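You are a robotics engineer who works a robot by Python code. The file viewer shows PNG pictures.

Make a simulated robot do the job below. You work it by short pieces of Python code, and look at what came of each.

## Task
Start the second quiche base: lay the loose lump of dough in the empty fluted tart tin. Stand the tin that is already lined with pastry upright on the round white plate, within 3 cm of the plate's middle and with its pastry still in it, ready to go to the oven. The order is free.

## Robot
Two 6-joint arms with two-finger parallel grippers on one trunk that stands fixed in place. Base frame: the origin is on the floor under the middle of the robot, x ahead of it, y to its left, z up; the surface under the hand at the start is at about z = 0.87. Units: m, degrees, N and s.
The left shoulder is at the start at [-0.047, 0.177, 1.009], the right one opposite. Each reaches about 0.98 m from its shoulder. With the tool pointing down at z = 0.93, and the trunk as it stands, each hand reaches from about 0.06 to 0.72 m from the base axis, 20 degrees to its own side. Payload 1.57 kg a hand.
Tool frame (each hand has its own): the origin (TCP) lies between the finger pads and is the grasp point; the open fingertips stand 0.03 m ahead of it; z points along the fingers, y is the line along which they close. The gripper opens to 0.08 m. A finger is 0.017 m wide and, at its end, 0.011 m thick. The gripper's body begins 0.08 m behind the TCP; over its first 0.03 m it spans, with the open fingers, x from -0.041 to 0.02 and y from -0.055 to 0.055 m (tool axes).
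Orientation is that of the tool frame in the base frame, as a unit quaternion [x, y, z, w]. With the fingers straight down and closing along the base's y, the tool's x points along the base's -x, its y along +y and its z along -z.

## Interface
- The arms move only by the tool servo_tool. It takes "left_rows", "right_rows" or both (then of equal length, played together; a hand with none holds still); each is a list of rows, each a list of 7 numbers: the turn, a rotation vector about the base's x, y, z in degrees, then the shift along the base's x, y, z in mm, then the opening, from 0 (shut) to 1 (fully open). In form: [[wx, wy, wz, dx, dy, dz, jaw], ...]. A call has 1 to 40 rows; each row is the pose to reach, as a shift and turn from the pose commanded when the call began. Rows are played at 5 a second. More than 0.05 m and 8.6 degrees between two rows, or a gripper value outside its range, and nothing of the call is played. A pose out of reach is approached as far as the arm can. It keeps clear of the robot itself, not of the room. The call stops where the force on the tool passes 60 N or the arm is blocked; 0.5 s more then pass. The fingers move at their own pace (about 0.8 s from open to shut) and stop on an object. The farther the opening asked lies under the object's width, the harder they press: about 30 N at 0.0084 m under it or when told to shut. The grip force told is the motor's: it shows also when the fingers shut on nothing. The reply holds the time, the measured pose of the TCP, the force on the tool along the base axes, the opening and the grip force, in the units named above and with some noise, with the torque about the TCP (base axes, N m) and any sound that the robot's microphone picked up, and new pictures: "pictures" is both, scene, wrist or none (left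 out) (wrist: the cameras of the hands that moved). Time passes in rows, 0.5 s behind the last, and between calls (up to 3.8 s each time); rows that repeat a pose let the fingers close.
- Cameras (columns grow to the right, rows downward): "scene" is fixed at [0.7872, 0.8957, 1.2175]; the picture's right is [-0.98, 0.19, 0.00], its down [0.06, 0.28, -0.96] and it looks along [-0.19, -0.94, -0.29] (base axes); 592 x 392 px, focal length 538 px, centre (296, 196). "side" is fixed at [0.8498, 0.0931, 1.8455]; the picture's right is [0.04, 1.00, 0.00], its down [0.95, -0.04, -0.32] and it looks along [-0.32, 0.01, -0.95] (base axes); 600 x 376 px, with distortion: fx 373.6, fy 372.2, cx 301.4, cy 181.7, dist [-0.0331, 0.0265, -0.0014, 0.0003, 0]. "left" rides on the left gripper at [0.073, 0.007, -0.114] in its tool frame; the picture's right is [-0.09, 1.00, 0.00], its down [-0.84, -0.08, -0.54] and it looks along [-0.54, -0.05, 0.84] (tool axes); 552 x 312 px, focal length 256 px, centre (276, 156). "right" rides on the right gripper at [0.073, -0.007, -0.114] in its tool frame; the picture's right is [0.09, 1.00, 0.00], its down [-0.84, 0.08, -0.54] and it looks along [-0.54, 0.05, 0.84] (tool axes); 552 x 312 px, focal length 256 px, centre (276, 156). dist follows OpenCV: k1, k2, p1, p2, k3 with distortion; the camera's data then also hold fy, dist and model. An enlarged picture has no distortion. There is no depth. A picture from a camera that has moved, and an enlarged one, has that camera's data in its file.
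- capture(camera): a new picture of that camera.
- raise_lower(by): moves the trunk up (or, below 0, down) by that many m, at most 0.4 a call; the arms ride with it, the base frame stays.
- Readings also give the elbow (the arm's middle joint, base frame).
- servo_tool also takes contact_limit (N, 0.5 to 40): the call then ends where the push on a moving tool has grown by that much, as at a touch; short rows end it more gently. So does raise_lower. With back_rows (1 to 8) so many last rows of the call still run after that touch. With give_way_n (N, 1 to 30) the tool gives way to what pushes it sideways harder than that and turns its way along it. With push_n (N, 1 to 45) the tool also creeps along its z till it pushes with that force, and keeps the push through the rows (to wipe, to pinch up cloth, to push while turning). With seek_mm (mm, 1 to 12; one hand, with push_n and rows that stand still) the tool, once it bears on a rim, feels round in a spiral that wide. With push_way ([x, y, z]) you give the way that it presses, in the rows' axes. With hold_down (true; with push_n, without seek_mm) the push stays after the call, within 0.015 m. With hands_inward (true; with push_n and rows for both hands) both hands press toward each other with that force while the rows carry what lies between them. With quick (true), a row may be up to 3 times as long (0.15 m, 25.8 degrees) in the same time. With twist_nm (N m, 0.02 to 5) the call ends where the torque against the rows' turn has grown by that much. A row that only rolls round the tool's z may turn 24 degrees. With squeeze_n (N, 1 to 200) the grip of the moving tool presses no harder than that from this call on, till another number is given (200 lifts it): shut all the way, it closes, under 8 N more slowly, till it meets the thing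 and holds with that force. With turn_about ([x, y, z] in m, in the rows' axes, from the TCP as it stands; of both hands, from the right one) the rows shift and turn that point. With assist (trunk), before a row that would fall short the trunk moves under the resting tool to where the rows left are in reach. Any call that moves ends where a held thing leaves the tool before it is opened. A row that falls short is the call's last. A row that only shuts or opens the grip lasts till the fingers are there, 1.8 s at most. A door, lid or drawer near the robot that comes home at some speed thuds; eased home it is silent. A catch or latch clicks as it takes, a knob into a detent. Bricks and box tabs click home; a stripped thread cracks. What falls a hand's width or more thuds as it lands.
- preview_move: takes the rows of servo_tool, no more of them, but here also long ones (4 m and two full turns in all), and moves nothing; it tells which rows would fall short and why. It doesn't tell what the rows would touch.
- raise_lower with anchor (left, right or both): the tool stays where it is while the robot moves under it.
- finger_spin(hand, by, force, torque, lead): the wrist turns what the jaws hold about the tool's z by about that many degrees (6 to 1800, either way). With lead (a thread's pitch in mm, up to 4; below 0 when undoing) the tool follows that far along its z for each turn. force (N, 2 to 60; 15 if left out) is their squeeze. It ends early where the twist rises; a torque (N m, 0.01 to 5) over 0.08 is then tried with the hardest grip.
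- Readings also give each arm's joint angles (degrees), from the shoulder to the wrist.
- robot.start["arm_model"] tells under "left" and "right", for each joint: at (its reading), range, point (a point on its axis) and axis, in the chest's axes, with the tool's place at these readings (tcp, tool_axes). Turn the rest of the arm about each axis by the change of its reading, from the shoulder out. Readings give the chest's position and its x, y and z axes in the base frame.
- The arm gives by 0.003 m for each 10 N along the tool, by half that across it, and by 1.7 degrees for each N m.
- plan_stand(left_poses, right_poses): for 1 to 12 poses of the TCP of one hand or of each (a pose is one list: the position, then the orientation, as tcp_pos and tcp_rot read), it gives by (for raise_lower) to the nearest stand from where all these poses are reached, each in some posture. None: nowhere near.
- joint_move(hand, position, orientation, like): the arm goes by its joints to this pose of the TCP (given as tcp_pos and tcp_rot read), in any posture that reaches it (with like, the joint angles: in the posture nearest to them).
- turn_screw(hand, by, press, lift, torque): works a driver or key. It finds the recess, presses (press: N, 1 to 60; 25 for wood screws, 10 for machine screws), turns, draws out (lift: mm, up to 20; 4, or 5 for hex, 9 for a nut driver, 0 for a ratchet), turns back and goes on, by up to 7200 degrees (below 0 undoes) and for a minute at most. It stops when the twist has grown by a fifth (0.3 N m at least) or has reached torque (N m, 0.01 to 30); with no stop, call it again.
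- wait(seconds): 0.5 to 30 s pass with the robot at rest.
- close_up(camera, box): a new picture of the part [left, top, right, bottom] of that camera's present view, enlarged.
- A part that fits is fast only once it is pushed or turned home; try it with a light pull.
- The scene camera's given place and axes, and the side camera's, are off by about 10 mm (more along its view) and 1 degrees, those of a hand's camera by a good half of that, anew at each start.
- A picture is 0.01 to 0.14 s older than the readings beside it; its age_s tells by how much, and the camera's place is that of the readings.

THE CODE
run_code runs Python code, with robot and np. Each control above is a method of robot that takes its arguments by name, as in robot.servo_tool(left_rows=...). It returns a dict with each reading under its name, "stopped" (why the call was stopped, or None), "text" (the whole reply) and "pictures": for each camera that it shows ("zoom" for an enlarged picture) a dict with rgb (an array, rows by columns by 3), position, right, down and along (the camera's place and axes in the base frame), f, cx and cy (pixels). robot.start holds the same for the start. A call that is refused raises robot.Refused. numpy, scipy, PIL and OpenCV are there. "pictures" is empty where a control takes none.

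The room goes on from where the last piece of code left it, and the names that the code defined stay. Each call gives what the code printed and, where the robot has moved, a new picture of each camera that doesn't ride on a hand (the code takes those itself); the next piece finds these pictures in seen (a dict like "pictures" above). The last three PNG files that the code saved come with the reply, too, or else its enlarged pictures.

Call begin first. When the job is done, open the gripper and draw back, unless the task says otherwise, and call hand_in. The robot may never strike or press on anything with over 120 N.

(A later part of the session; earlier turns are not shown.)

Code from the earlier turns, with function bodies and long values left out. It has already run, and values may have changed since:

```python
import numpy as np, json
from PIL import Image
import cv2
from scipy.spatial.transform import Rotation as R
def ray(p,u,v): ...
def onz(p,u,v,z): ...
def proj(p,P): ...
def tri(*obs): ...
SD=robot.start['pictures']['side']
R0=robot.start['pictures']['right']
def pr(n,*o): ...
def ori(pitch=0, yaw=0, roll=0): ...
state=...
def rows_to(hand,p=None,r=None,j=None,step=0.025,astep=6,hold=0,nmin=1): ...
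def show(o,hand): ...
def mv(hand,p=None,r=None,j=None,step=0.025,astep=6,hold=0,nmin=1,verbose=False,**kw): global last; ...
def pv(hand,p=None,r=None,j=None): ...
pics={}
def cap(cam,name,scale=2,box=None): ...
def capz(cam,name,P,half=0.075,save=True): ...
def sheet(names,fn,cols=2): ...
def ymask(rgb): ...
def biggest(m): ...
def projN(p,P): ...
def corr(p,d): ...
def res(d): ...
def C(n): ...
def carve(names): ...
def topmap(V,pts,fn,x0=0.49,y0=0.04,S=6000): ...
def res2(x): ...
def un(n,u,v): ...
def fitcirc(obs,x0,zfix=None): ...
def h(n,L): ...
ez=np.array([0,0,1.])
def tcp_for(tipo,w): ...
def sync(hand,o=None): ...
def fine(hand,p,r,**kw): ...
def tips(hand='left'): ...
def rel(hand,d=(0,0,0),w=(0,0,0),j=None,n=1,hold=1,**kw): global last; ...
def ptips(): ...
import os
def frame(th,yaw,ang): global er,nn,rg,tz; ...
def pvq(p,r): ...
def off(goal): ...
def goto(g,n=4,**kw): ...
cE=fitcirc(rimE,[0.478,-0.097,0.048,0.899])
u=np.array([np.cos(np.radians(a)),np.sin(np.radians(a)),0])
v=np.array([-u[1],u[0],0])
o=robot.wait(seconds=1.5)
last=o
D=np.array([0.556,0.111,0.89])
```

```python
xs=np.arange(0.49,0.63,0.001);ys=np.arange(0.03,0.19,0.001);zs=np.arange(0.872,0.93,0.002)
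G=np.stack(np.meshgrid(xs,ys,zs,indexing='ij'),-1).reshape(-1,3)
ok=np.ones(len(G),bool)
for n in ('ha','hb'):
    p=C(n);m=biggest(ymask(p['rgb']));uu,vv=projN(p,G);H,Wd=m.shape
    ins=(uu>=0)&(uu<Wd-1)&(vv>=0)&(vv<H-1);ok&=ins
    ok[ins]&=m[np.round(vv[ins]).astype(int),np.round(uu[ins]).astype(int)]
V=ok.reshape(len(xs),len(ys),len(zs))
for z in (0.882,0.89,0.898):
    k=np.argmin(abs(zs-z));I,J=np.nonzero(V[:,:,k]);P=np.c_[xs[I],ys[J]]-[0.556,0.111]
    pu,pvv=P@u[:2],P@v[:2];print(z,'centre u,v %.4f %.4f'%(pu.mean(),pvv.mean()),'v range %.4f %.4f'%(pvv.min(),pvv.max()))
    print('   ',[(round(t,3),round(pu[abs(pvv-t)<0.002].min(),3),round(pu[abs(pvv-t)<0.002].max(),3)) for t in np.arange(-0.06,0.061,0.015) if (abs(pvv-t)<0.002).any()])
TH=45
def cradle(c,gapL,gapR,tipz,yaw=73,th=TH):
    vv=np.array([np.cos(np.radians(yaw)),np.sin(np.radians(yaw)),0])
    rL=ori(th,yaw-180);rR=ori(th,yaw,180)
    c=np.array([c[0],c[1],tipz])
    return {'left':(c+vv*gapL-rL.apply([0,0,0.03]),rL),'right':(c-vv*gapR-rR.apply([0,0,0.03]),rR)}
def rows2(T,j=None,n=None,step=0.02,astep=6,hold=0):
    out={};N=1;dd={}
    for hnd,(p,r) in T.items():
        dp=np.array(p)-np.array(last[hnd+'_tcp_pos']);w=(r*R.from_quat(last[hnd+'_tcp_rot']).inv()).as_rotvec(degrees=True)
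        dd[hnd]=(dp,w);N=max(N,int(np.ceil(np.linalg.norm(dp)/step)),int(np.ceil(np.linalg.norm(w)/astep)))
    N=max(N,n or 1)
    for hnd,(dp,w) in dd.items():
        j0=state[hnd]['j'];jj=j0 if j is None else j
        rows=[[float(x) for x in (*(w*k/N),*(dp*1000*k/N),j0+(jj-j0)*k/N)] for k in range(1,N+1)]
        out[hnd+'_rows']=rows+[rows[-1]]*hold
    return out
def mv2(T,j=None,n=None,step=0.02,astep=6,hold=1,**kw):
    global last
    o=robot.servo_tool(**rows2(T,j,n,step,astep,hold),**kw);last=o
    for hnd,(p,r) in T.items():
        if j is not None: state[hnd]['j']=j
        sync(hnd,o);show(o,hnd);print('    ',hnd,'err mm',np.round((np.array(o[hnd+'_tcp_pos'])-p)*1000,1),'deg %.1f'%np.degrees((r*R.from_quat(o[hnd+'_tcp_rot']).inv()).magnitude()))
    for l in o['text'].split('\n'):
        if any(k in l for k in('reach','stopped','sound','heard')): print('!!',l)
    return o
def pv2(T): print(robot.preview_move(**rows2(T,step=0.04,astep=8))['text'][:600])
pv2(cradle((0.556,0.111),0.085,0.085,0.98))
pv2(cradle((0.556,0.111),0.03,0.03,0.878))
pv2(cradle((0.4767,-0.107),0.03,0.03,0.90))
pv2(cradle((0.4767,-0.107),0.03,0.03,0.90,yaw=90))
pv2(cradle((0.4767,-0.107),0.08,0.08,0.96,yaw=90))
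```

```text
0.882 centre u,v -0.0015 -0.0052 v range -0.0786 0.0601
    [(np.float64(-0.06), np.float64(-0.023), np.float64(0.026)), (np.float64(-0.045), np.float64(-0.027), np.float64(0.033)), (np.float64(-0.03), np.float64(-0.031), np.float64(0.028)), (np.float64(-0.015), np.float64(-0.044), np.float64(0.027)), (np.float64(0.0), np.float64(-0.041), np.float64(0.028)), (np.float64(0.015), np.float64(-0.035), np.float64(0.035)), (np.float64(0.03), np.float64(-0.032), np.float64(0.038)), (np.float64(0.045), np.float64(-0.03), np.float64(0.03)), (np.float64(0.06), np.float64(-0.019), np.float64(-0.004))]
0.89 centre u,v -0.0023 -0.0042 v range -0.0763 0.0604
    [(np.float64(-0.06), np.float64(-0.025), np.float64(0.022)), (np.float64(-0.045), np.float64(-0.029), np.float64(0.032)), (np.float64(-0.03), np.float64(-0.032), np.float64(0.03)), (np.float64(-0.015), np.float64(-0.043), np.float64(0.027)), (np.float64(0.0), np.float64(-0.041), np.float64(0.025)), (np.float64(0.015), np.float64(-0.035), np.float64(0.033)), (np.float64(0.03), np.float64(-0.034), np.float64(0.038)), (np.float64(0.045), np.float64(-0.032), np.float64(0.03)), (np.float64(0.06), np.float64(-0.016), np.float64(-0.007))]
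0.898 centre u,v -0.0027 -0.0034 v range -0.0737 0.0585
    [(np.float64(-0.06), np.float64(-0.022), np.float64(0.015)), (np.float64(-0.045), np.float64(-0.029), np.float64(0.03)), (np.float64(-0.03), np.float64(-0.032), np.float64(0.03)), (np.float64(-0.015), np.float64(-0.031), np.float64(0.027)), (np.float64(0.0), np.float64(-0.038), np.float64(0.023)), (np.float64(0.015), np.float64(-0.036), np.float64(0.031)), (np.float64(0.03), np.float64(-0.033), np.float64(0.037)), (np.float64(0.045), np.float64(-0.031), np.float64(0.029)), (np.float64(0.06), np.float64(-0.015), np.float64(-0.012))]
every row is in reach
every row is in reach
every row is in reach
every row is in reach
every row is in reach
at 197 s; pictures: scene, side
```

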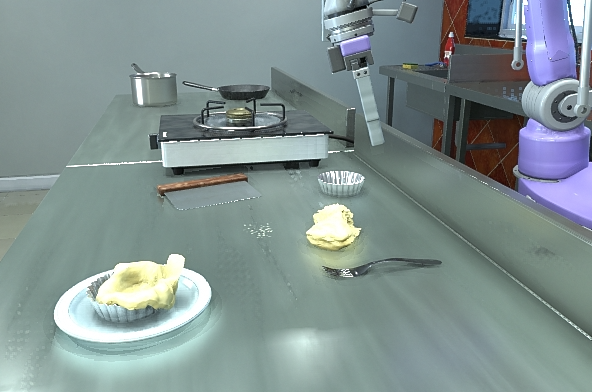

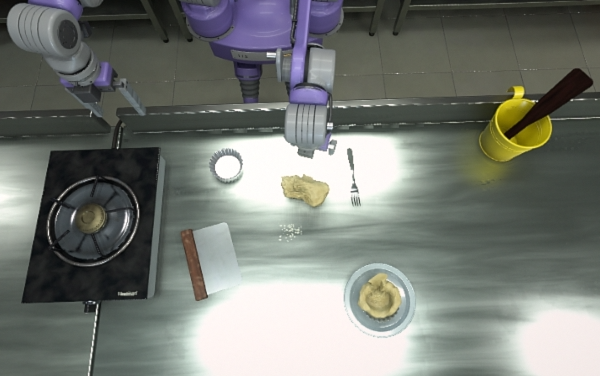

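```python
DC=np.array([0.553,0.1046,0])
Tt=cradle(DC,0.082,0.082,0.99)
sync('left');sync('right')
mv('left',Tt['left'][0],Tt['left'][1],j=0.3)
sync('right')
mv('right',Tt['right'][0]+[0,-0.03,0.03],Tt['right'][1],j=0.3)
mv2(cradle(DC,0.082,0.082,0.93))
mv2(cradle(DC,0.082,0.082,0.893),step=0.01,contact_limit=4)
cap('left','a1',1);cap('right','a2',1);cap('scene','a1s',1,box=[250,160,430,280]);cap('side','a1t',1,box=[215,130,395,245])
sheet(['a1','a2','a1s','a1t'],'s.png')
for n in ('a1','a1s','a2','a1t'): os.remove(n+'.png')
```

```text
t 201.2 stop None pos [0.582, 0.2018, 1.0097] F [-0.8, -0.7, -1.0] T [0.01, 0.0, 0.01] w 0.0242 gf 0.1 J [15.1, 47.7, 0.0, 91.8, 40.9, 107.6, -118.5] elb [0.2281, 0.243, 1.2192]
   err mm 2.4 deg 0.7
t 205.4 stop None pos [0.5235, -0.025, 1.0407] F [-0.5, -0.1, -0.6] T [-0.02, 0.0, -0.01] w 0.0239 gf 0.0 J [-0.3, 15.9, 0.0, 107.5, 44.7, 73.3, 97.9] elb [0.0904, -0.1738, 1.3361]
   err mm 1.2 deg 0.3
t 206.8 stop None pos [0.5829, 0.2042, 0.9508] F [-0.1, 0.4, 0.0] T [0.01, 0.01, -0.02] w 0.0242 gf 0.0 J [15.0, 51.1, 0.0, 99.9, 40.5, 107.3, -118.4] elb [0.2404, 0.2469, 1.2044]
     left err mm [-0.3  0.9 -0.4] deg 0.2
t 206.8 stop None pos [0.5224, 0.0091, 0.9501] F [-0.5, -0.4, 1.1] T [-0.01, 0.0, -0.02] w 0.0239 gf 0.0 J [-4.3, 23.6, 0.0, 122.5, 43.9, 70.2, 100.4] elb [0.1336, -0.1642, 1.3199]
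     right err mm [-0.4  3.2 -1.1] deg 0.4
t 208.7 stop None pos [0.584, 0.2028, 0.9133] F [0.5, 0.4, 0.3] T [0.03, 0.02, 0.06] w 0.0242 gf 0.0 J [14.8, 53.3, 0.0, 104.5, 40.4, 106.8, -118.0] elb [0.2467, 0.2469, 1.1949]
     left err mm [ 0.8 -0.5 -0.9] deg 0.3
t 208.7 stop None pos [0.5227, 0.0036, 0.9164] F [-0.6, -0.1, 0.6] T [0.0, -0.01, 0.0] w 0.0239 gf 0.0 J [-3.4, 27.6, 0.0, 127.9, 44.5, 71.0, 99.8] elb [0.1512, -0.1663, 1.3058]
     right err mm [-0.1 -2.3  2.2] deg 0.3
at 209 s; pictures: scene, side, s.png
```

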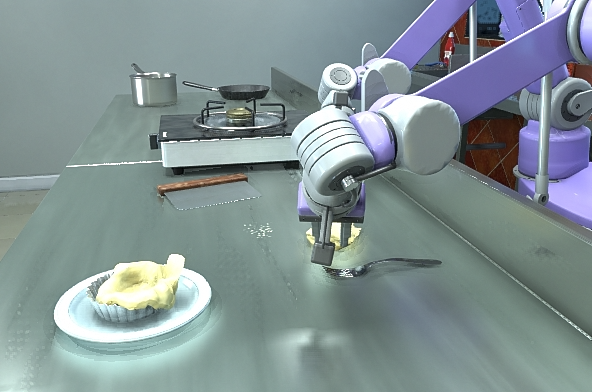

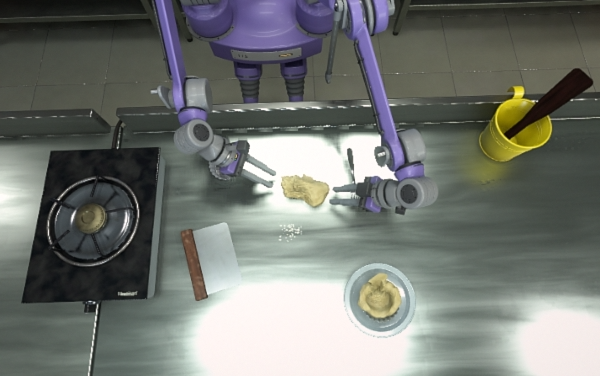

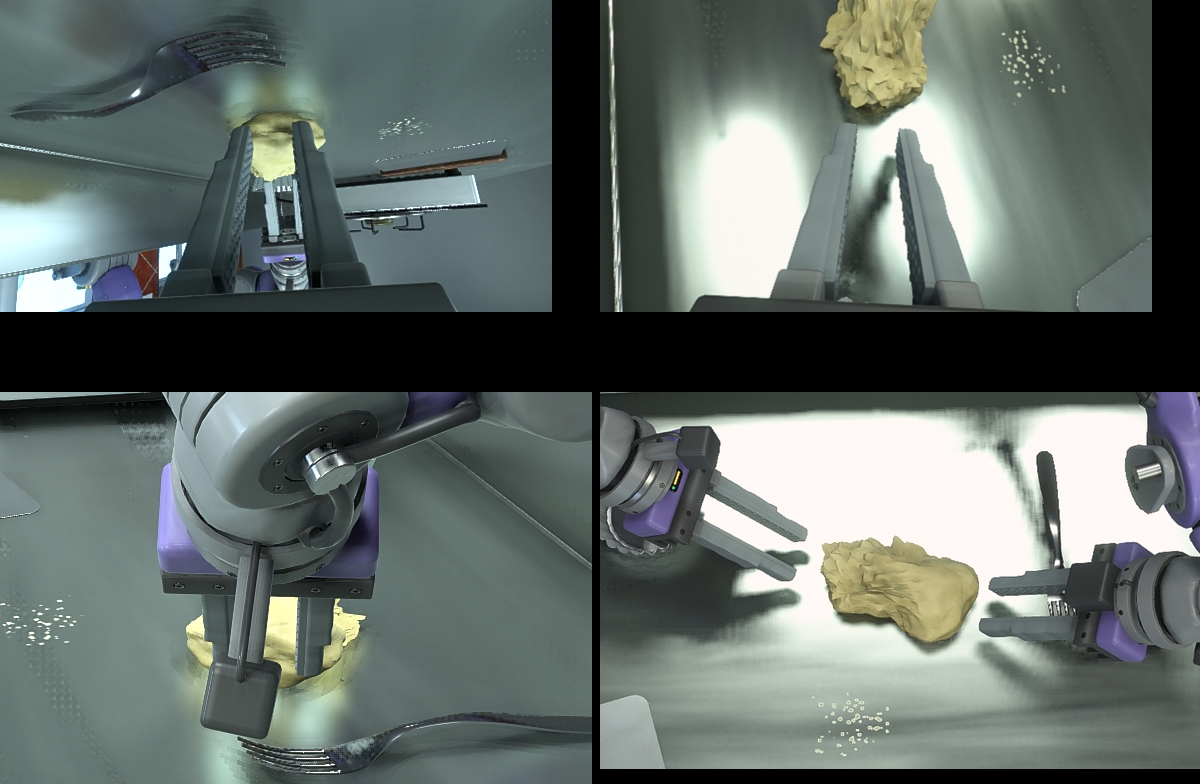

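```python
def views(c=(305,188)):
    cap('left','a1',1,box=[150,70,400,211]);cap('right','a2',1,box=[130,0,430,170]);cap('scene','a1s',1,box=[270,150,420,250]);cap('side','a1t',1,box=[c[0]-60,c[1]-38,c[0]+60,c[1]+38])
    sheet(['a1','a2','a1s','a1t'],'s.png')
    for n in ('a1','a1s','a2','a1t'): os.remove(n+'.png')
mv2(cradle(DC,0.080,0.080,0.8785),n=6,contact_limit=4)
mv2(cradle(DC,0.048,0.048,0.8783),n=8,contact_limit=15)
views()
```

```text
t 210.4 stop None pos [0.5809, 0.1993, 0.8998] F [0.3, 0.5, 0.2] T [-0.01, 0.0, -0.01] w 0.0242 gf 0.1 J [14.7, 53.8, 0.0, 106.6, 40.4, 106.7, -117.9] elb [0.2505, 0.247, 1.1925]
     left err mm [-1.7 -2.1  0.1] deg 0.4
t 210.4 stop None pos [0.5226, 0.0089, 0.9001] F [-0.4, -0.4, -0.3] T [-0.01, -0.02, 0.0] w 0.0239 gf 0.0 J [-4.1, 29.6, 0.0, 130.1, 43.7, 70.6, 100.5] elb [0.1586, -0.1629, 1.2973]
     right err mm [-0.8  1.1  0.4] deg 0.2
t 212.5 stop None pos [0.575, 0.1739, 0.899] F [0.4, 2.9, 0.7] T [0.01, 0.0, -0.04] w 0.0242 gf 0.5 J [12.6, 51.7, 0.0, 109.0, 41.3, 105.6, -116.2] elb [0.2455, 0.2356, 1.2022]
     left err mm [ 1.8  3.1 -0.5] deg 0.2
t 212.5 stop None pos [0.5321, 0.0353, 0.8983] F [-1.6, -3.1, -0.2] T [-0.01, 0.03, 0.03] w 0.0241 gf 0.8 J [-6.9, 31.4, 0.0, 129.2, 43.3, 68.7, 102.6] elb [0.1681, -0.1551, 1.2909]
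     right err mm [-0.7 -3.1 -1.2] deg 0.2
at 213 s; pictures: scene, side, s.png
```

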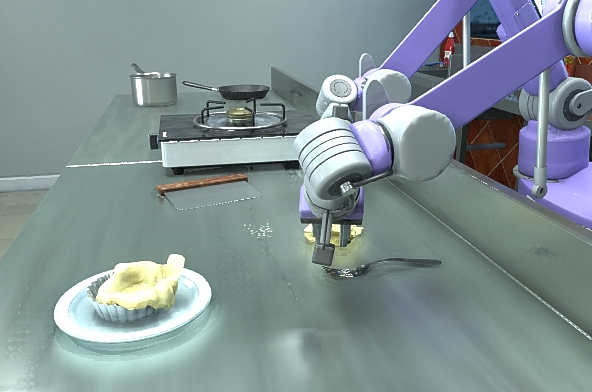

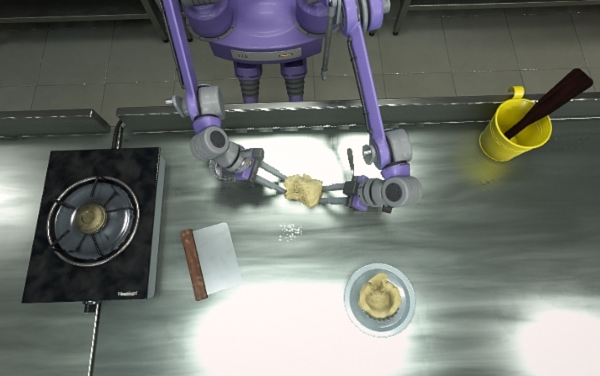

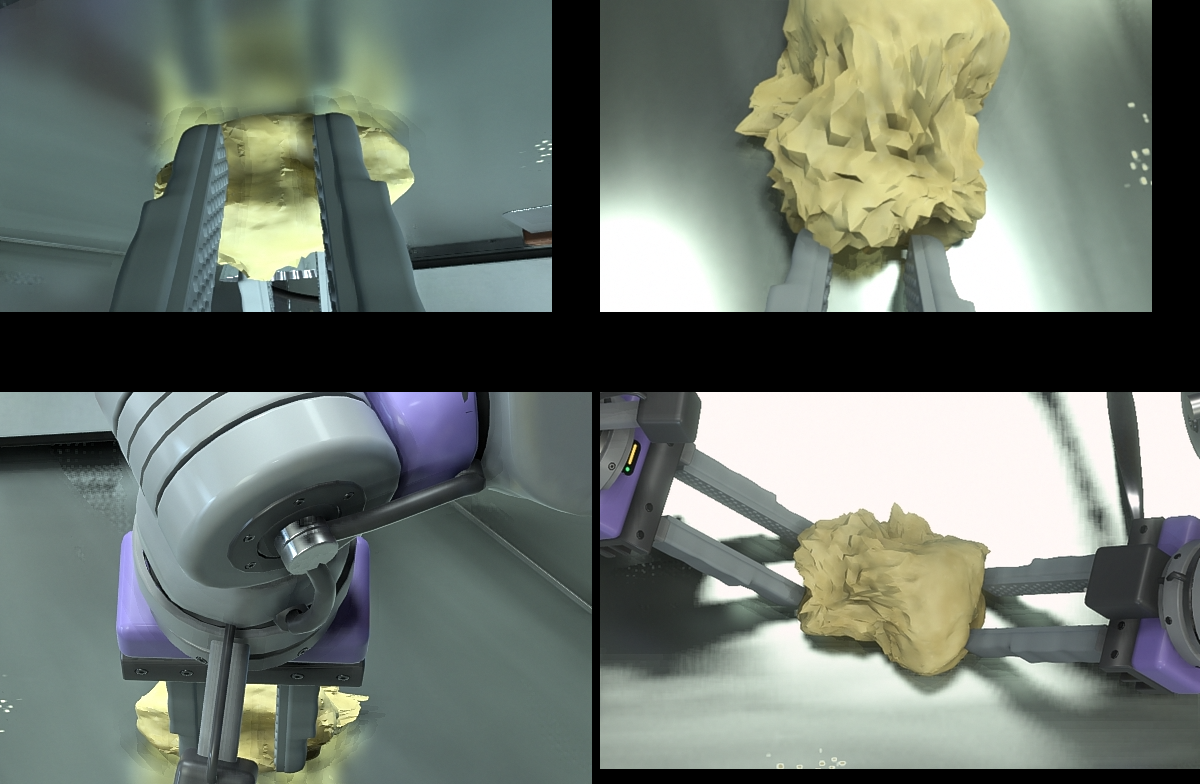

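```python
mv2(cradle(DC,0.028,0.028,0.8785),n=7,contact_limit=15)
cap('side','b0',1,box=[245,150,365,226])
def both(d,n=4,hold=1,inward=0,yaw=73,**kw):
    vv=np.array([np.cos(np.radians(yaw)),np.sin(np.radians(yaw)),0])
    T={hnd:(np.array(last[hnd+'_tcp_pos'])+d+s*inward*vv,R.from_quat(last[hnd+'_tcp_rot'])) for hnd,s in(('left',-1),('right',1))}
    return mv2(T,n=n,hold=hold,**kw)
both(np.array([0,0,0.015]),n=5,inward=0.002,hold=3)
os.remove('b0.png')
views()
```

```text
t 214.6 stop None pos [0.568, 0.1533, 0.9003] F [1.9, 4.6, 0.3] T [0.09, -0.03, 0.01] w 0.0243 gf 0.4 J [11.0, 49.5, 0.0, 110.7, 41.5, 104.3, -114.9] elb [0.2373, 0.2245, 1.2136]
     left err mm [0.6 1.6 0.6] deg 0.2
t 214.6 stop None pos [0.5393, 0.0569, 0.9006] F [-1.2, -5.4, -0.2] T [-0.13, 0.02, 0.01] w 0.024 gf 0.0 J [-9.2, 32.2, 0.0, 127.5, 42.2, 67.2, 104.6] elb [0.171, -0.1485, 1.2882]
     right err mm [ 0.7 -0.6  0.9] deg 0.2
t 216.4 stop None pos [0.5678, 0.1496, 0.9155] F [1.6, 3.8, -0.7] T [0.06, -0.02, -0.02] w 0.0242 gf 0.3 J [10.7, 47.9, 0.0, 109.3, 41.5, 104.2, -114.7] elb [0.2327, 0.2231, 1.2212]
     left err mm [ 0.4 -1.8  0.2] deg 0.1
t 216.4 stop None pos [0.5403, 0.0597, 0.915] F [-1.6, -3.9, -0.1] T [-0.07, 0.04, 0.01] w 0.0244 gf 0.1 J [-9.5, 30.6, 0.0, 125.3, 42.2, 66.9, 104.9] elb [0.1639, -0.1489, 1.2939]
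     right err mm [ 0.4  0.9 -0.6] deg 0.1
at 216 s; pictures: scene, side, s.png
```

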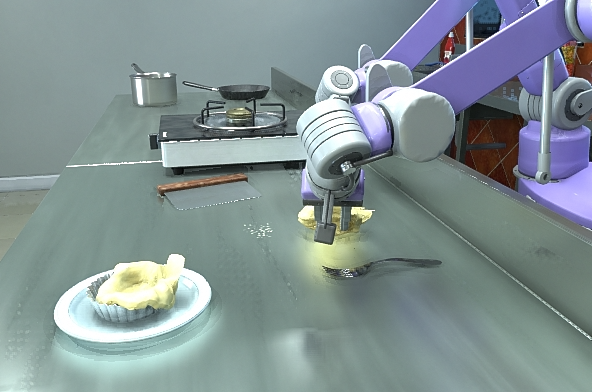

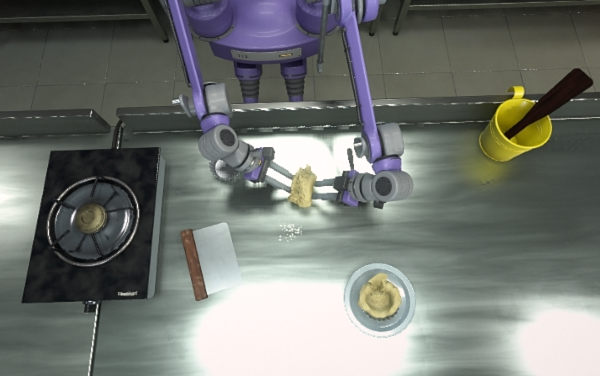

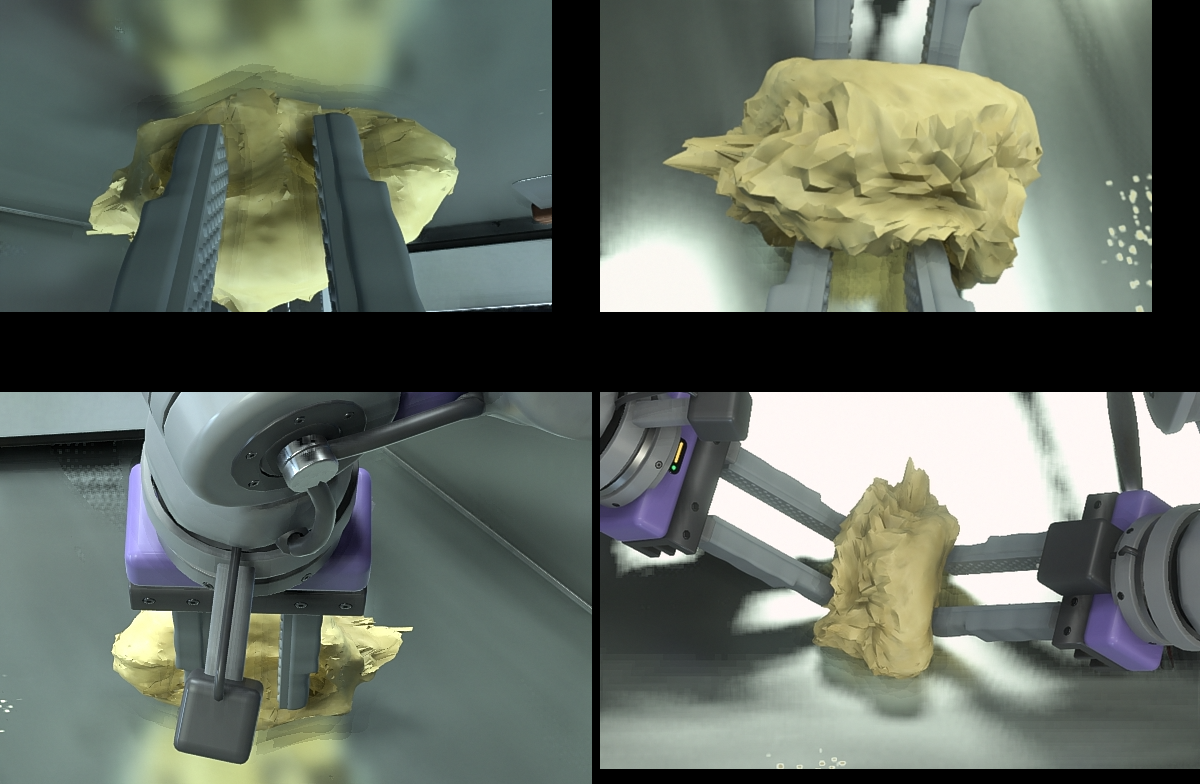

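```python
def doughmask():
    o=robot.close_up(camera='right',box=[130,0,430,170]);p=o['pictures']['zoom'];m=biggest(ymask(p['rgb']));I,J=np.nonzero(m);return np.round([m.sum(),I.mean(),J.mean()],1)
m0=np.array([biggest(ymask(pics['a2']['rgb'])).sum()]);print('before',m0,'now',doughmask())
both(np.array([0,0,0.030]),n=5,inward=0.001,hold=0)
m1=doughmask();print(m1)
if abs(m1[0]/m0[0]-1)<0.15:
    EC=np.array([0.4767,-0.1072,0])
    mv2(cradle(EC,0.0235,0.0235,0.928),step=0.015,hold=1)
    print(doughmask())
cap('left','a1',1,box=[130,20,420,184]);cap('right','a2',1,box=[130,0,430,170]);cap('scene','a1s',1,box=[280,130,400,210]);cap('side','a1t',1,box=[140,115,300,215])
sheet(['a1','a2','a1s','a1t'],'s.png')
for n in ('a1','a1s','a2','a1t'): os.remove(n+'.png')
```

```text
before [62014] now [62018.    169.2   278. ]
t 217.9 stop None pos [0.5669, 0.1481, 0.9433] F [1.4, 2.7, 0.3] T [0.11, -0.02, -0.01] w 0.0242 gf 0.0 J [10.6, 45.5, 0.0, 105.8, 41.5, 104.1, -114.7] elb [0.2272, 0.2209, 1.2329]
     left err mm [-0.6 -0.5 -2.2] deg 0.0
t 217.9 stop None pos [0.5395, 0.059, 0.9441] F [-0.2, -4.3, -0.2] T [-0.07, 0.02, 0.02] w 0.0244 gf 0.0 J [-9.6, 27.4, 0.0, 121.1, 42.2, 66.9, 104.9] elb [0.1483, -0.1485, 1.3054]
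     right err mm [-1.1 -1.7 -0.9] deg 0.0
[61600.    170.9   279.6]
t 221.5 stop None pos [0.4896, -0.063, 0.9494] F [0.6, 5.7, 0.6] T [0.05, -0.05, 0.0] w 0.0242 gf 0.1 J [-9.2, 32.4, 0.0, 116.1, 43.4, 90.7, -100.0] elb [0.1748, 0.1448, 1.2883]
     left err mm [-0.2  1.4  0.2] deg 0.1
t 221.5 stop None pos [0.4643, -0.1472, 0.9503] F [-1.0, -4.3, -1.5] T [-0.08, 0.01, 0.02] w 0.0244 gf 0.3 J [15.0, 18.2, 0.0, 126.4, 46.7, 84.1, 86.9] elb [0.0968, -0.2039, 1.3316]
     right err mm [0.7 2.8 1.1] deg 0.1
[53911.    164.2   278.5]
at 222 s; pictures: scene, side, s.png
```

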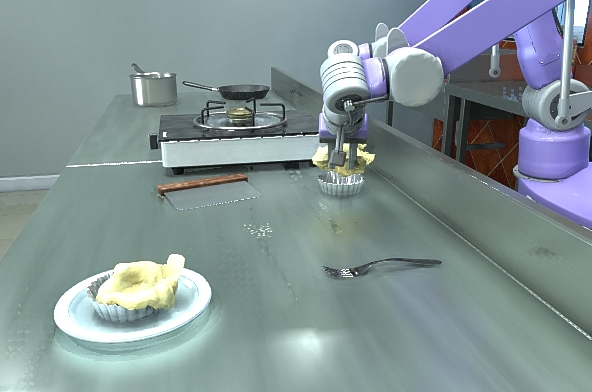

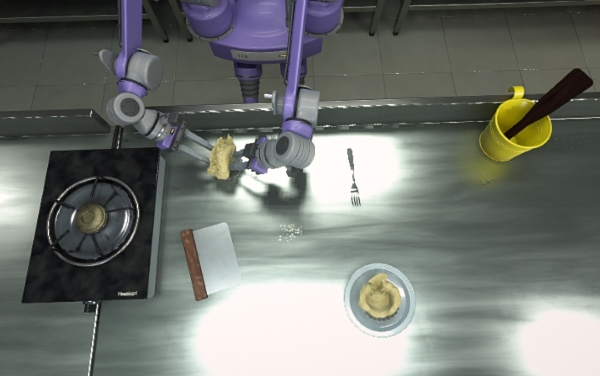

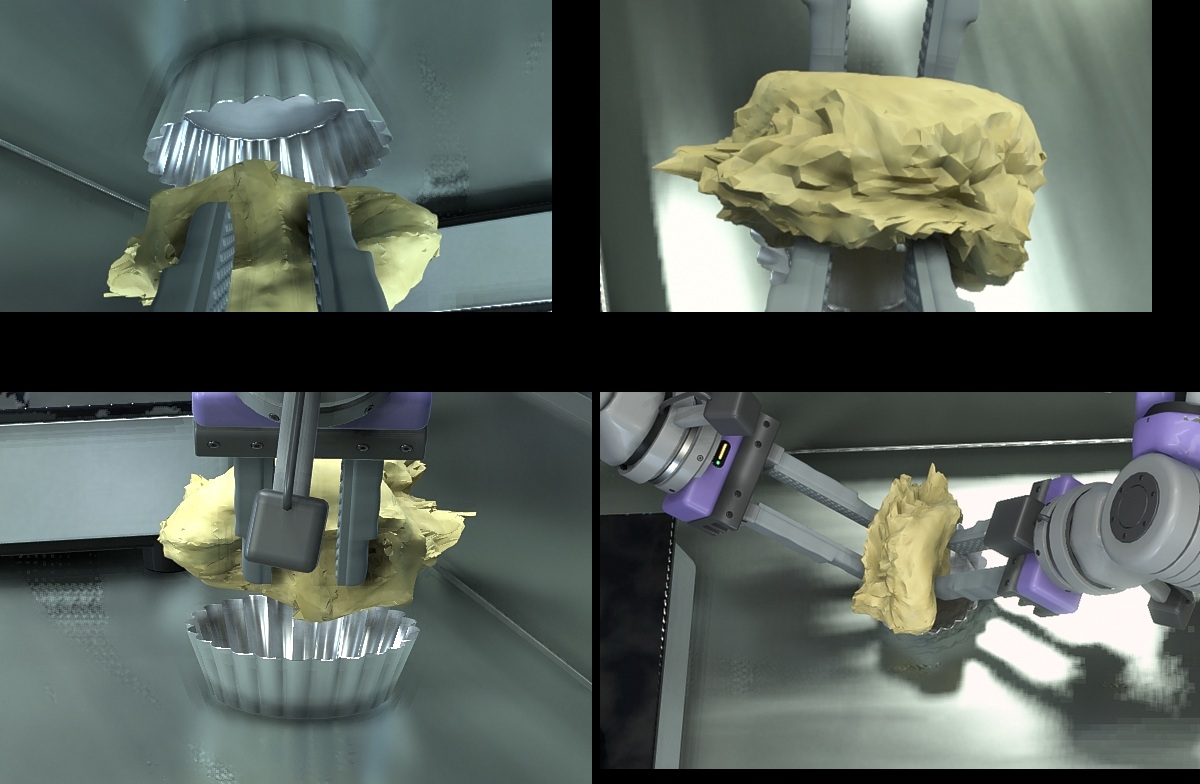

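```python
mv2(cradle(EC,0.0235,0.0235,0.900),n=10,hold=1,contact_limit=5)
cap('scene','a0s',1,box=[280,135,400,215])
zt=[(np.array(last[hh+'_tcp_pos'])+R.from_quat(last[hh+'_tcp_rot']).apply([0,0,0.03]))[2] for hh in('left','right')];print(zt)
z0=np.mean(zt)
mv2(cradle(EC,0.042,0.042,z0+0.014),n=8,hold=1)
cap('left','a1',1,box=[130,20,420,184]);cap('scene','a1s',1,box=[280,135,400,215]);cap('side','a1t',1,box=[160,125,290,205])
sheet(['a0s','a1','a1s','a1t'],'s.png')
for n in ('a1','a1s','a0s','a1t'): os.remove(n+'.png')
```

```text
t 224.2 stop None pos [0.4898, -0.0648, 0.9228] F [1.3, 2.8, 0.1] T [0.05, -0.03, 0.04] w 0.024 gf 0.0 J [-9.5, 35.5, 0.0, 119.4, 43.3, 91.2, -99.8] elb [0.1843, 0.1445, 1.2764]
     left err mm [ 0.  -0.4  1.6] deg 0.6
t 224.2 stop None pos [0.4646, -0.1495, 0.9202] F [-0.6, -2.2, 0.4] T [-0.08, 0.0, -0.02] w 0.0238 gf 0.0 J [15.4, 22.0, 0.0, 131.5, 47.3, 84.3, 86.7] elb [0.1197, -0.2089, 1.3225]
     right err mm [ 1.   0.5 -1. ] deg 0.3
[np.float64(0.901607328998528), np.float64(0.8990728799580116)]
t 226.3 stop None pos [0.4941, -0.0485, 0.9359] F [0.8, -0.9, 0.7] T [-0.01, -0.01, -0.01] w 0.0244 gf 0.0 J [-7.6, 34.3, 0.0, 117.6, 43.6, 92.0, -101.3] elb [0.1819, 0.1518, 1.2803]
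     left err mm [-1.1 -1.8  0.3] deg 0.3
t 226.3 stop None pos [0.4586, -0.1685, 0.9359] F [0.2, 0.6, -0.8] T [-0.01, -0.04, -0.02] w 0.0238 gf 0.0 J [17.7, 20.1, 0.0, 129.1, 47.3, 86.1, 85.1] elb [0.1094, -0.2146, 1.3267]
     right err mm [ 0.4 -0.8  0.3] deg 0.3
at 226 s; pictures: scene, side, s.png
```

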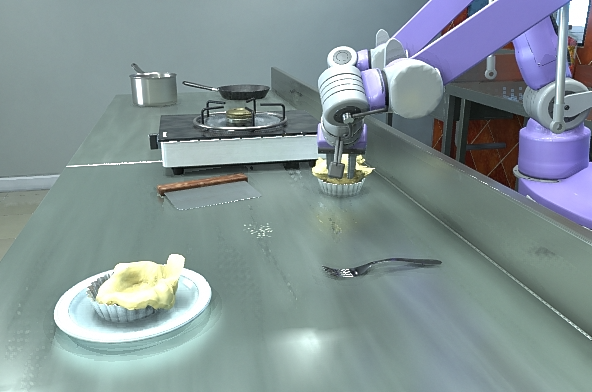

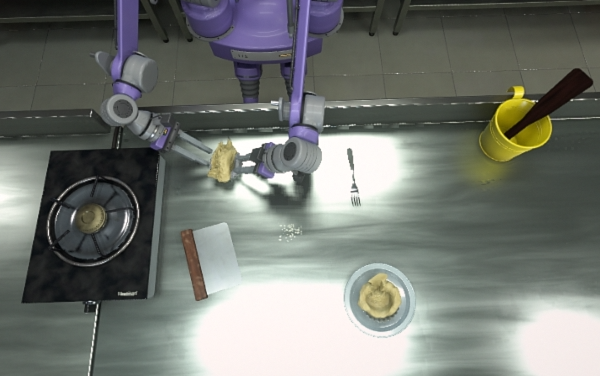

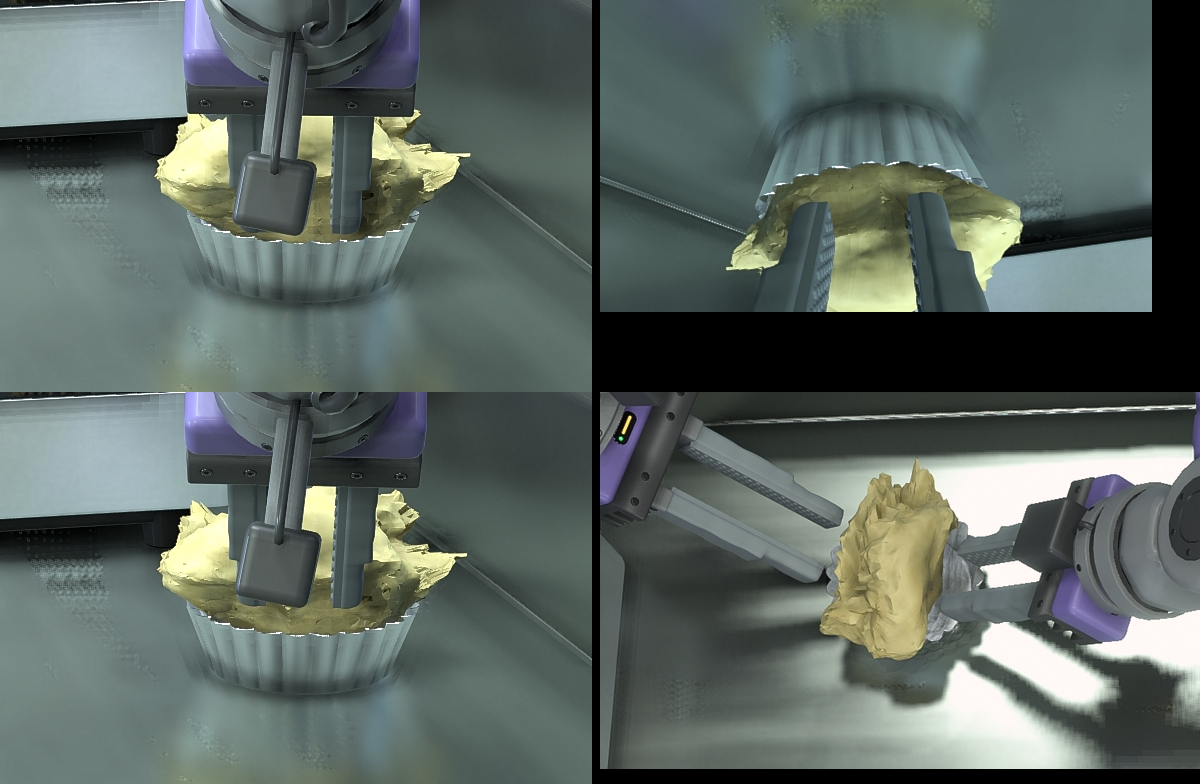

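```python
mv2(cradle(EC,0.085,0.085,0.965),n=6,hold=0)
mv2(cradle(EC,0.10,0.10,1.03),n=4,hold=0)
pv('right',[0.46,-0.33,1.17],ori(10,73,180))
mv('right',[0.46,-0.33,1.17],ori(10,73,180),j=1)
E=np.array([0.4767,-0.107,0.905])
sync('left')
mv('left',[0.495,-0.03,1.02],ori(25,-107),j=1);capz('left','ka',E,0.07)
mv('left',[0.49,-0.075,1.05],ori(-10,-107));capz('left','kb',E,0.075)
cap('scene','ks',1,box=[285,140,395,213])
mv('left',[0.51,-0.05,1.05],ori(0,-150));capz('left','kc',E,0.075)
sheet(['ka','kb','ks','kc'],'s.png');os.remove('ks.png')
```

```text
t 228.0 stop None pos [0.5082, -0.0056, 0.985] F [-0.8, 0.6, -0.3] T [-0.01, -0.04, 0.03] w 0.0244 gf 0.1 J [-3.2, 31.2, 0.0, 109.6, 43.4, 94.6, -104.1] elb [0.1681, 0.1691, 1.2923]
     left err mm [ 0.4  0.  -1.2] deg 0.5
t 228.0 stop None pos [0.4451, -0.2086, 0.986] F [-0.4, -0.8, 0.3] T [0.01, -0.02, -0.03] w 0.0238 gf 0.0 J [23.1, 14.5, 0.0, 120.3, 47.0, 89.9, 81.4] elb [0.0784, -0.2088, 1.3412]
     right err mm [-0.5  0.2 -0.2] deg 0.3
t 229.3 stop None pos [0.5106, 0.01, 1.0509] F [0.0, 0.1, -0.6] T [0.01, -0.01, 0.0] w 0.0244 gf 0.2 J [-1.8, 27.6, 0.0, 99.1, 43.2, 96.0, -105.5] elb [0.1527, 0.1734, 1.3048]
     left err mm [-1.5  1.3 -0.3] deg 0.1
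t 229.3 stop None pos [0.4387, -0.2241, 1.0516] F [0.4, -0.1, 1.0] T [0.02, -0.01, 0.02] w 0.0238 gf 0.0 J [25.6, 9.4, 0.0, 108.8, 47.3, 92.2, 79.4] elb [0.0472, -0.2012, 1.3514]
     right err mm [-2.6 -1.   0.4] deg 0.3
every row is in reach
t 231.1 stop None pos [0.463, -0.3281, 1.171] F [0.4, 0.9, 0.0] T [-0.02, 0.01, 0.0] w 0.0799 gf 0.0 J [22.9, 13.4, 0.0, 74.1, 12.7, 84.8, 83.1] elb [0.0698, -0.2068, 1.3429]
   err mm 3.7 deg 0.4
t 232.3 stop None pos [0.4961, -0.0291, 1.0221] F [0.2, -0.1, -0.2] T [0.0, 0.01, -0.03] w 0.0798 gf 0.1 J [-12.4, 23.4, 0.0, 99.0, 23.3, 85.9, -97.1] elb [0.127, 0.1501, 1.3184]
   err mm 2.5 deg 0.6
t 234.0 stop None pos [0.4891, -0.0773, 1.0526] F [-0.3, 0.4, 0.2] T [0.0, 0.01, -0.02] w 0.0798 gf 0.0 J [-30.8, 26.2, 0.0, 90.2, -13.3, 86.9, -75.4] elb [0.1228, 0.0984, 1.3103]
   err mm 3.6 deg 0.2
t 236.2 stop None pos [0.5118, -0.0503, 1.0503] F [0.3, 0.3, 0.5] T [-0.01, -0.01, 0.0] w 0.0798 gf 0.0 J [-23.7, 26.0, 0.0, 89.3, -2.7, 83.9, -126.4] elb [0.1333, 0.1175, 1.3122]
   err mm 1.8 deg 0.4
at 236 s; pictures: scene, side, s.png
```

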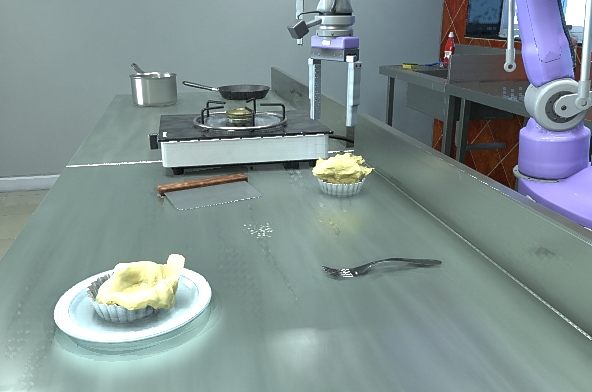

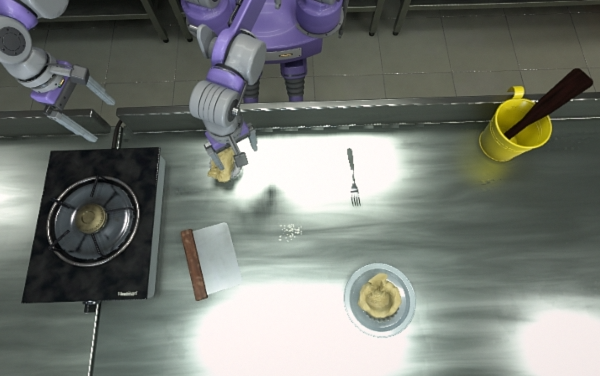

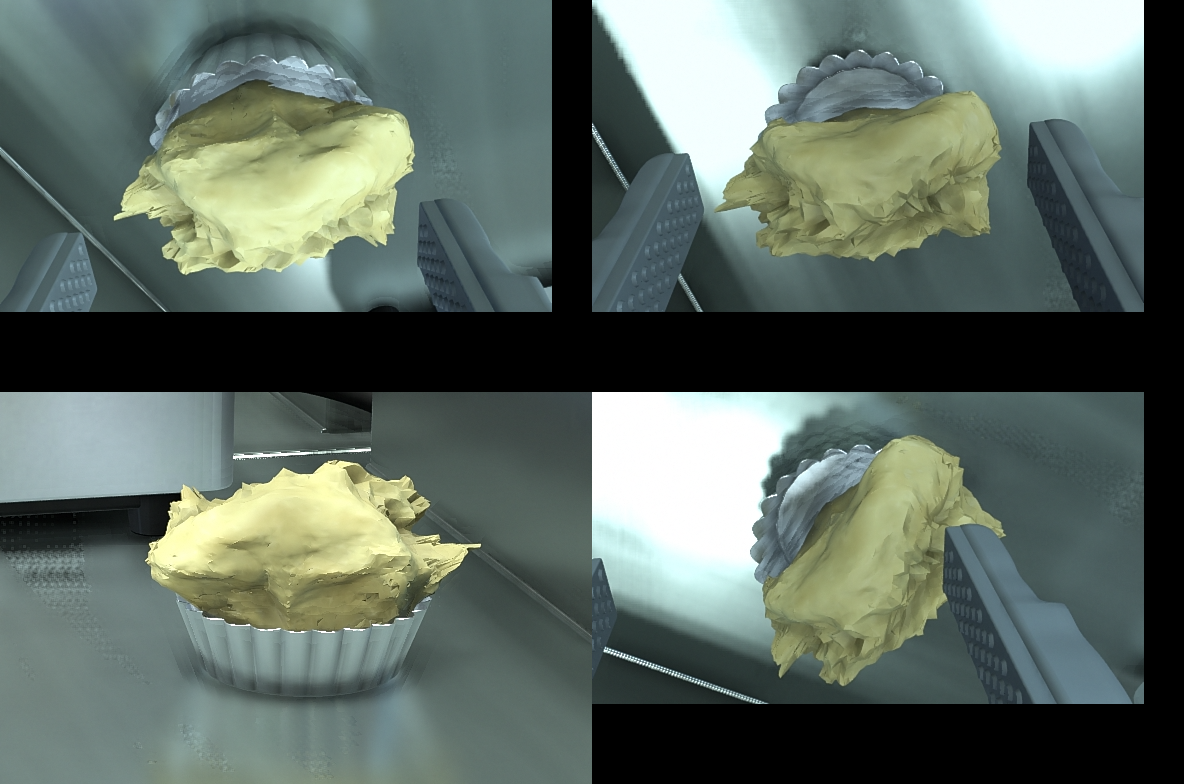

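```python
xs=np.arange(0.39,0.56,0.001);ys=np.arange(-0.18,-0.04,0.001);zs=np.arange(0.898,0.97,0.002)
G=np.stack(np.meshgrid(xs,ys,zs,indexing='ij'),-1).reshape(-1,3)
# align the scene camera on the tin's rim (left/right extremes and front edge)
ks=pics['ks'];th_=np.linspace(0,2*np.pi,360);ringE=np.c_[cE[0]+0.0475*np.cos(th_),cE[1]+0.0475*np.sin(th_),np.full(360,0.898)]
uu,vv=projN(ks,ringE);print(uu.min(),uu.max(),vv.max())
def scal(p):
    q=dict(p);q['cx']=p['cx']+((176+431)/2-(uu.min()+uu.max())/2)*p['f']/ks['f'];q['cy']=p['cy']+(240-vv.max())*p['f']/ks['f'];return q
DU,DV=(176+431)/2-(uu.min()+uu.max())/2,240-vv.max();FK=ks['f']
def scal(p):
    q=dict(p);q['cx']=p['cx']+DU*p['f']/FK;q['cy']=p['cy']+DV*p['f']/FK;return q
def hull(cams):
    ok=np.ones(len(G),bool)
    for p in cams:
        m=biggest(ymask(p['rgb']));a_,b_=projN(p,G);H,Wd=m.shape
        ins=(a_>=0)&(a_<Wd-1)&(b_>=0)&(b_<H-1);ok&=ins
        ok[ins]&=m[np.round(b_[ins]).astype(int),np.round(a_[ins]).astype(int)]
    return G[ok]
def report(P):
    Q=P-EC;pu,pw=Q@u,Q@v;print('vol above rim cm3',len(P)*2e-3,'centroid',pu.mean(),pw.mean(),P[:,2].mean())
    im=np.full((700,1400,3),255,np.uint8);S=4500
    for k,z in enumerate(np.arange(0.898,0.96,0.006)):
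        m=abs(P[:,2]-z)<0.001
        if m.any(): print('%.3f u %.3f %.3f v %.3f %.3f'%(z,pu[m].min(),pu[m].max(),pw[m].min(),pw[m].max()))
    for i in np.argsort(P[:,2]):
        c=tuple(int(x) for x in cv2.applyColorMap(np.uint8([[np.clip((P[i,2]-0.898)/0.06,0,1)*255]]),cv2.COLORMAP_JET)[0,0][::-1])
        cv2.circle(im,(int(350+pu[i]*S),int(350-pw[i]*S)),3,c,-1);cv2.circle(im,(int(1050+pu[i]*S),int(550-(P[i,2]-0.898)*S)),5,c,-1)
    cv2.circle(im,(350,350),int(0.0475*S),(0,0,0),2);cv2.line(im,(int(1050-0.0475*S),550),(int(1050+0.0475*S),550),(0,0,0),3)
    for t in np.arange(-0.07,0.071,0.01):
        cv2.line(im,(int(350+t*S),30),(int(350+t*S),670),(180,180,180));cv2.line(im,(30,int(350-t*S)),(670,int(350-t*S)),(180,180,180));cv2.line(im,(int(1050+t*S),200),(int(1050+t*S),600),(180,180,180))
        cv2.putText(im,'%d'%round(t*1000),(int(340+t*S),20),0,0.45,(0,0,0));cv2.putText(im,'%d'%round(t*1000),(0,int(355-t*S)),0,0.45,(0,0,0))
    Image.fromarray(im).save('h.png')
report(hull([C('ka'),C('kb'),C('kc'),scal(ks)]))
```

```text
222.30324396530358 475.121433285268 357.10597977892786
vol above rim cm3 249.828 centroid -0.0011137357044097354 -0.001199834870682139 0.9198648350064845
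0.898 u -0.054 0.053 v -0.050 0.023
0.904 u -0.055 0.056 v -0.047 0.027
0.910 u -0.060 0.055 v -0.044 0.029
0.916 u -0.064 0.054 v -0.040 0.030
0.922 u -0.050 0.053 v -0.037 0.032
0.928 u -0.046 0.051 v -0.034 0.033
0.934 u -0.043 0.049 v -0.031 0.035
0.940 u -0.041 0.047 v -0.024 0.036
0.946 u -0.038 0.044 v -0.015 0.038
0.952 u -0.027 0.013 v 0.004 0.036
0.958 u -0.019 -0.006 v 0.027 0.035
at 236 s; pictures: h.png
```

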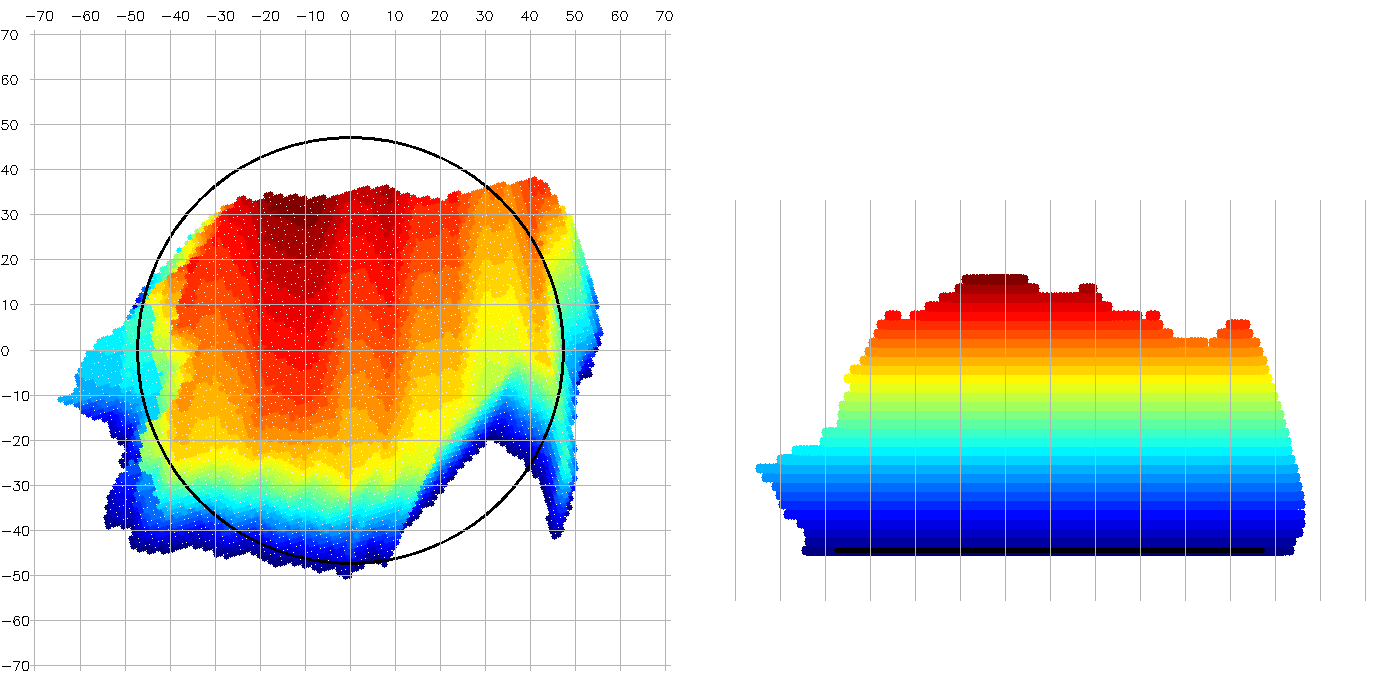

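```python
rLb=ori(40,-107);rRb=ori(0,-17)
def bars(uL,uR,dz=0):
    tl=EC+u*(uL-0.0115)+v*(-0.011)+ez*(0.9075+dz)
    tr_=EC+u*(uR+0.0085)+v*(-0.002)+ez*(0.9025+dz)
    return {'left':(tl-rLb.apply([0,0,0.03]),rLb),'right':(tr_-rRb.apply([0,0,0.03]),rRb)}
Tt=bars(-0.068,0.062,0.07)
sync('left');pv('left',Tt['left'][0]+v*0.02,rLb)
mv('left',Tt['left'][0]+v*0.02,rLb,j=0.0)
sync('right');pv('right',Tt['right'][0],rRb)
state['right']['j']=0.35
pv2(Tt);pv2(bars(-0.068,0.062));pv2(bars(-0.033,0.033))
state['right']['j']=1
```

```text
every row is in reach
t 238.7 stop None pos [0.4086, -0.0556, 1.0015] F [0.5, 1.0, 0.5] T [-0.01, -0.01, 0.02] w 0.0002 gf 23.5 J [-11.7, 15.2, 0.0, 113.4, 38.3, 88.5, -97.9] elb [0.0836, 0.1558, 1.3393]
   err mm 1.7 deg 0.2
every row is in reach
every row is in reach
every row is in reach
every row is in reach
at 239 s; pictures: scene, side
```

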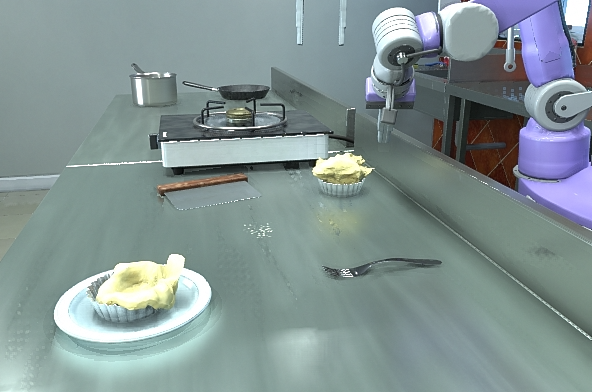

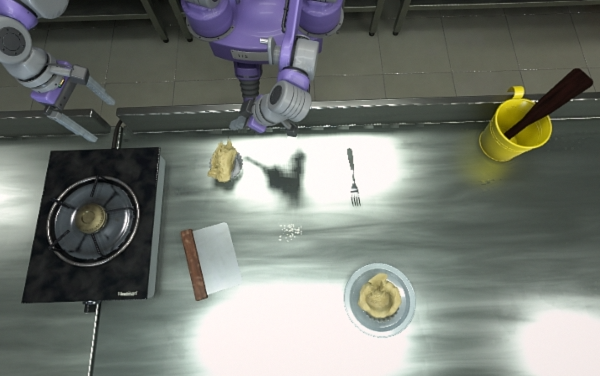

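```python
mv('right',Tt['right'][0]+ez*0.07,rRb,j=0.36,astep=7)
mv2(bars(-0.068,0.062,0.05),step=0.015)
cap('scene','a0s',1,box=[280,110,420,203])
mv2(bars(-0.068,0.062,0.0015),step=0.006,contact_limit=3)
cap('left','a1',1);cap('right','a2',1);cap('scene','a1s',1,box=[280,110,420,203])
sheet(['a0s','a1s','a1','a2'],'s.png')
for n in ('a1','a1s','a0s','a2'): os.remove(n+'.png')
```

```text
t 241.7 stop None pos [0.5432, -0.1309, 1.0717] F [0.3, 0.1, -0.2] T [0.03, -0.01, 0.0] w 0.0291 gf 0.1 J [-4.9, 23.1, 0.0, 86.3, -0.7, 83.5, 21.4] elb [0.1299, -0.1643, 1.318]
   err mm 1.5 deg 0.6
t 243.5 stop None pos [0.4026, -0.0776, 0.9804] F [0.8, 0.4, 0.0] T [0.0, -0.01, -0.01] w 0.0002 gf 23.2 J [-14.4, 17.0, 0.0, 117.0, 38.2, 86.9, -95.9] elb [0.0909, 0.1523, 1.337]
     left err mm [-0.5 -1.6 -0.1] deg 0.2
t 243.5 stop None pos [0.5442, -0.1296, 0.9826] F [-0.8, 1.1, 0.8] T [0.02, 0.01, 0.01] w 0.0291 gf 0.0 J [-4.9, 26.0, 0.0, 101.0, -0.7, 83.4, 22.0] elb [0.1437, -0.1644, 1.3101]
     right err mm [0.7 0.1 0.1] deg 0.2
t 245.9 stop None pos [0.4039, -0.0769, 0.9316] F [0.7, -0.2, 0.4] T [-0.02, 0.01, 0.0] w 0.0002 gf 23.5 J [-13.9, 22.3, 0.0, 125.4, 38.7, 87.3, -96.4] elb [0.1206, 0.1456, 1.3211]
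     left err mm [ 0.8 -0.9 -0.4] deg 0.4
t 245.9 stop None pos [0.5431, -0.1296, 0.9343] F [0.0, -0.1, 0.2] T [-0.03, 0.05, -0.02] w 0.0291 gf 0.1 J [-4.9, 28.9, 0.0, 108.5, -0.7, 83.4, 22.0] elb [0.1576, -0.1615, 1.299]
     right err mm [-0.4  0.1  0.3] deg 0.2
at 246 s; pictures: scene, side, s.png
```

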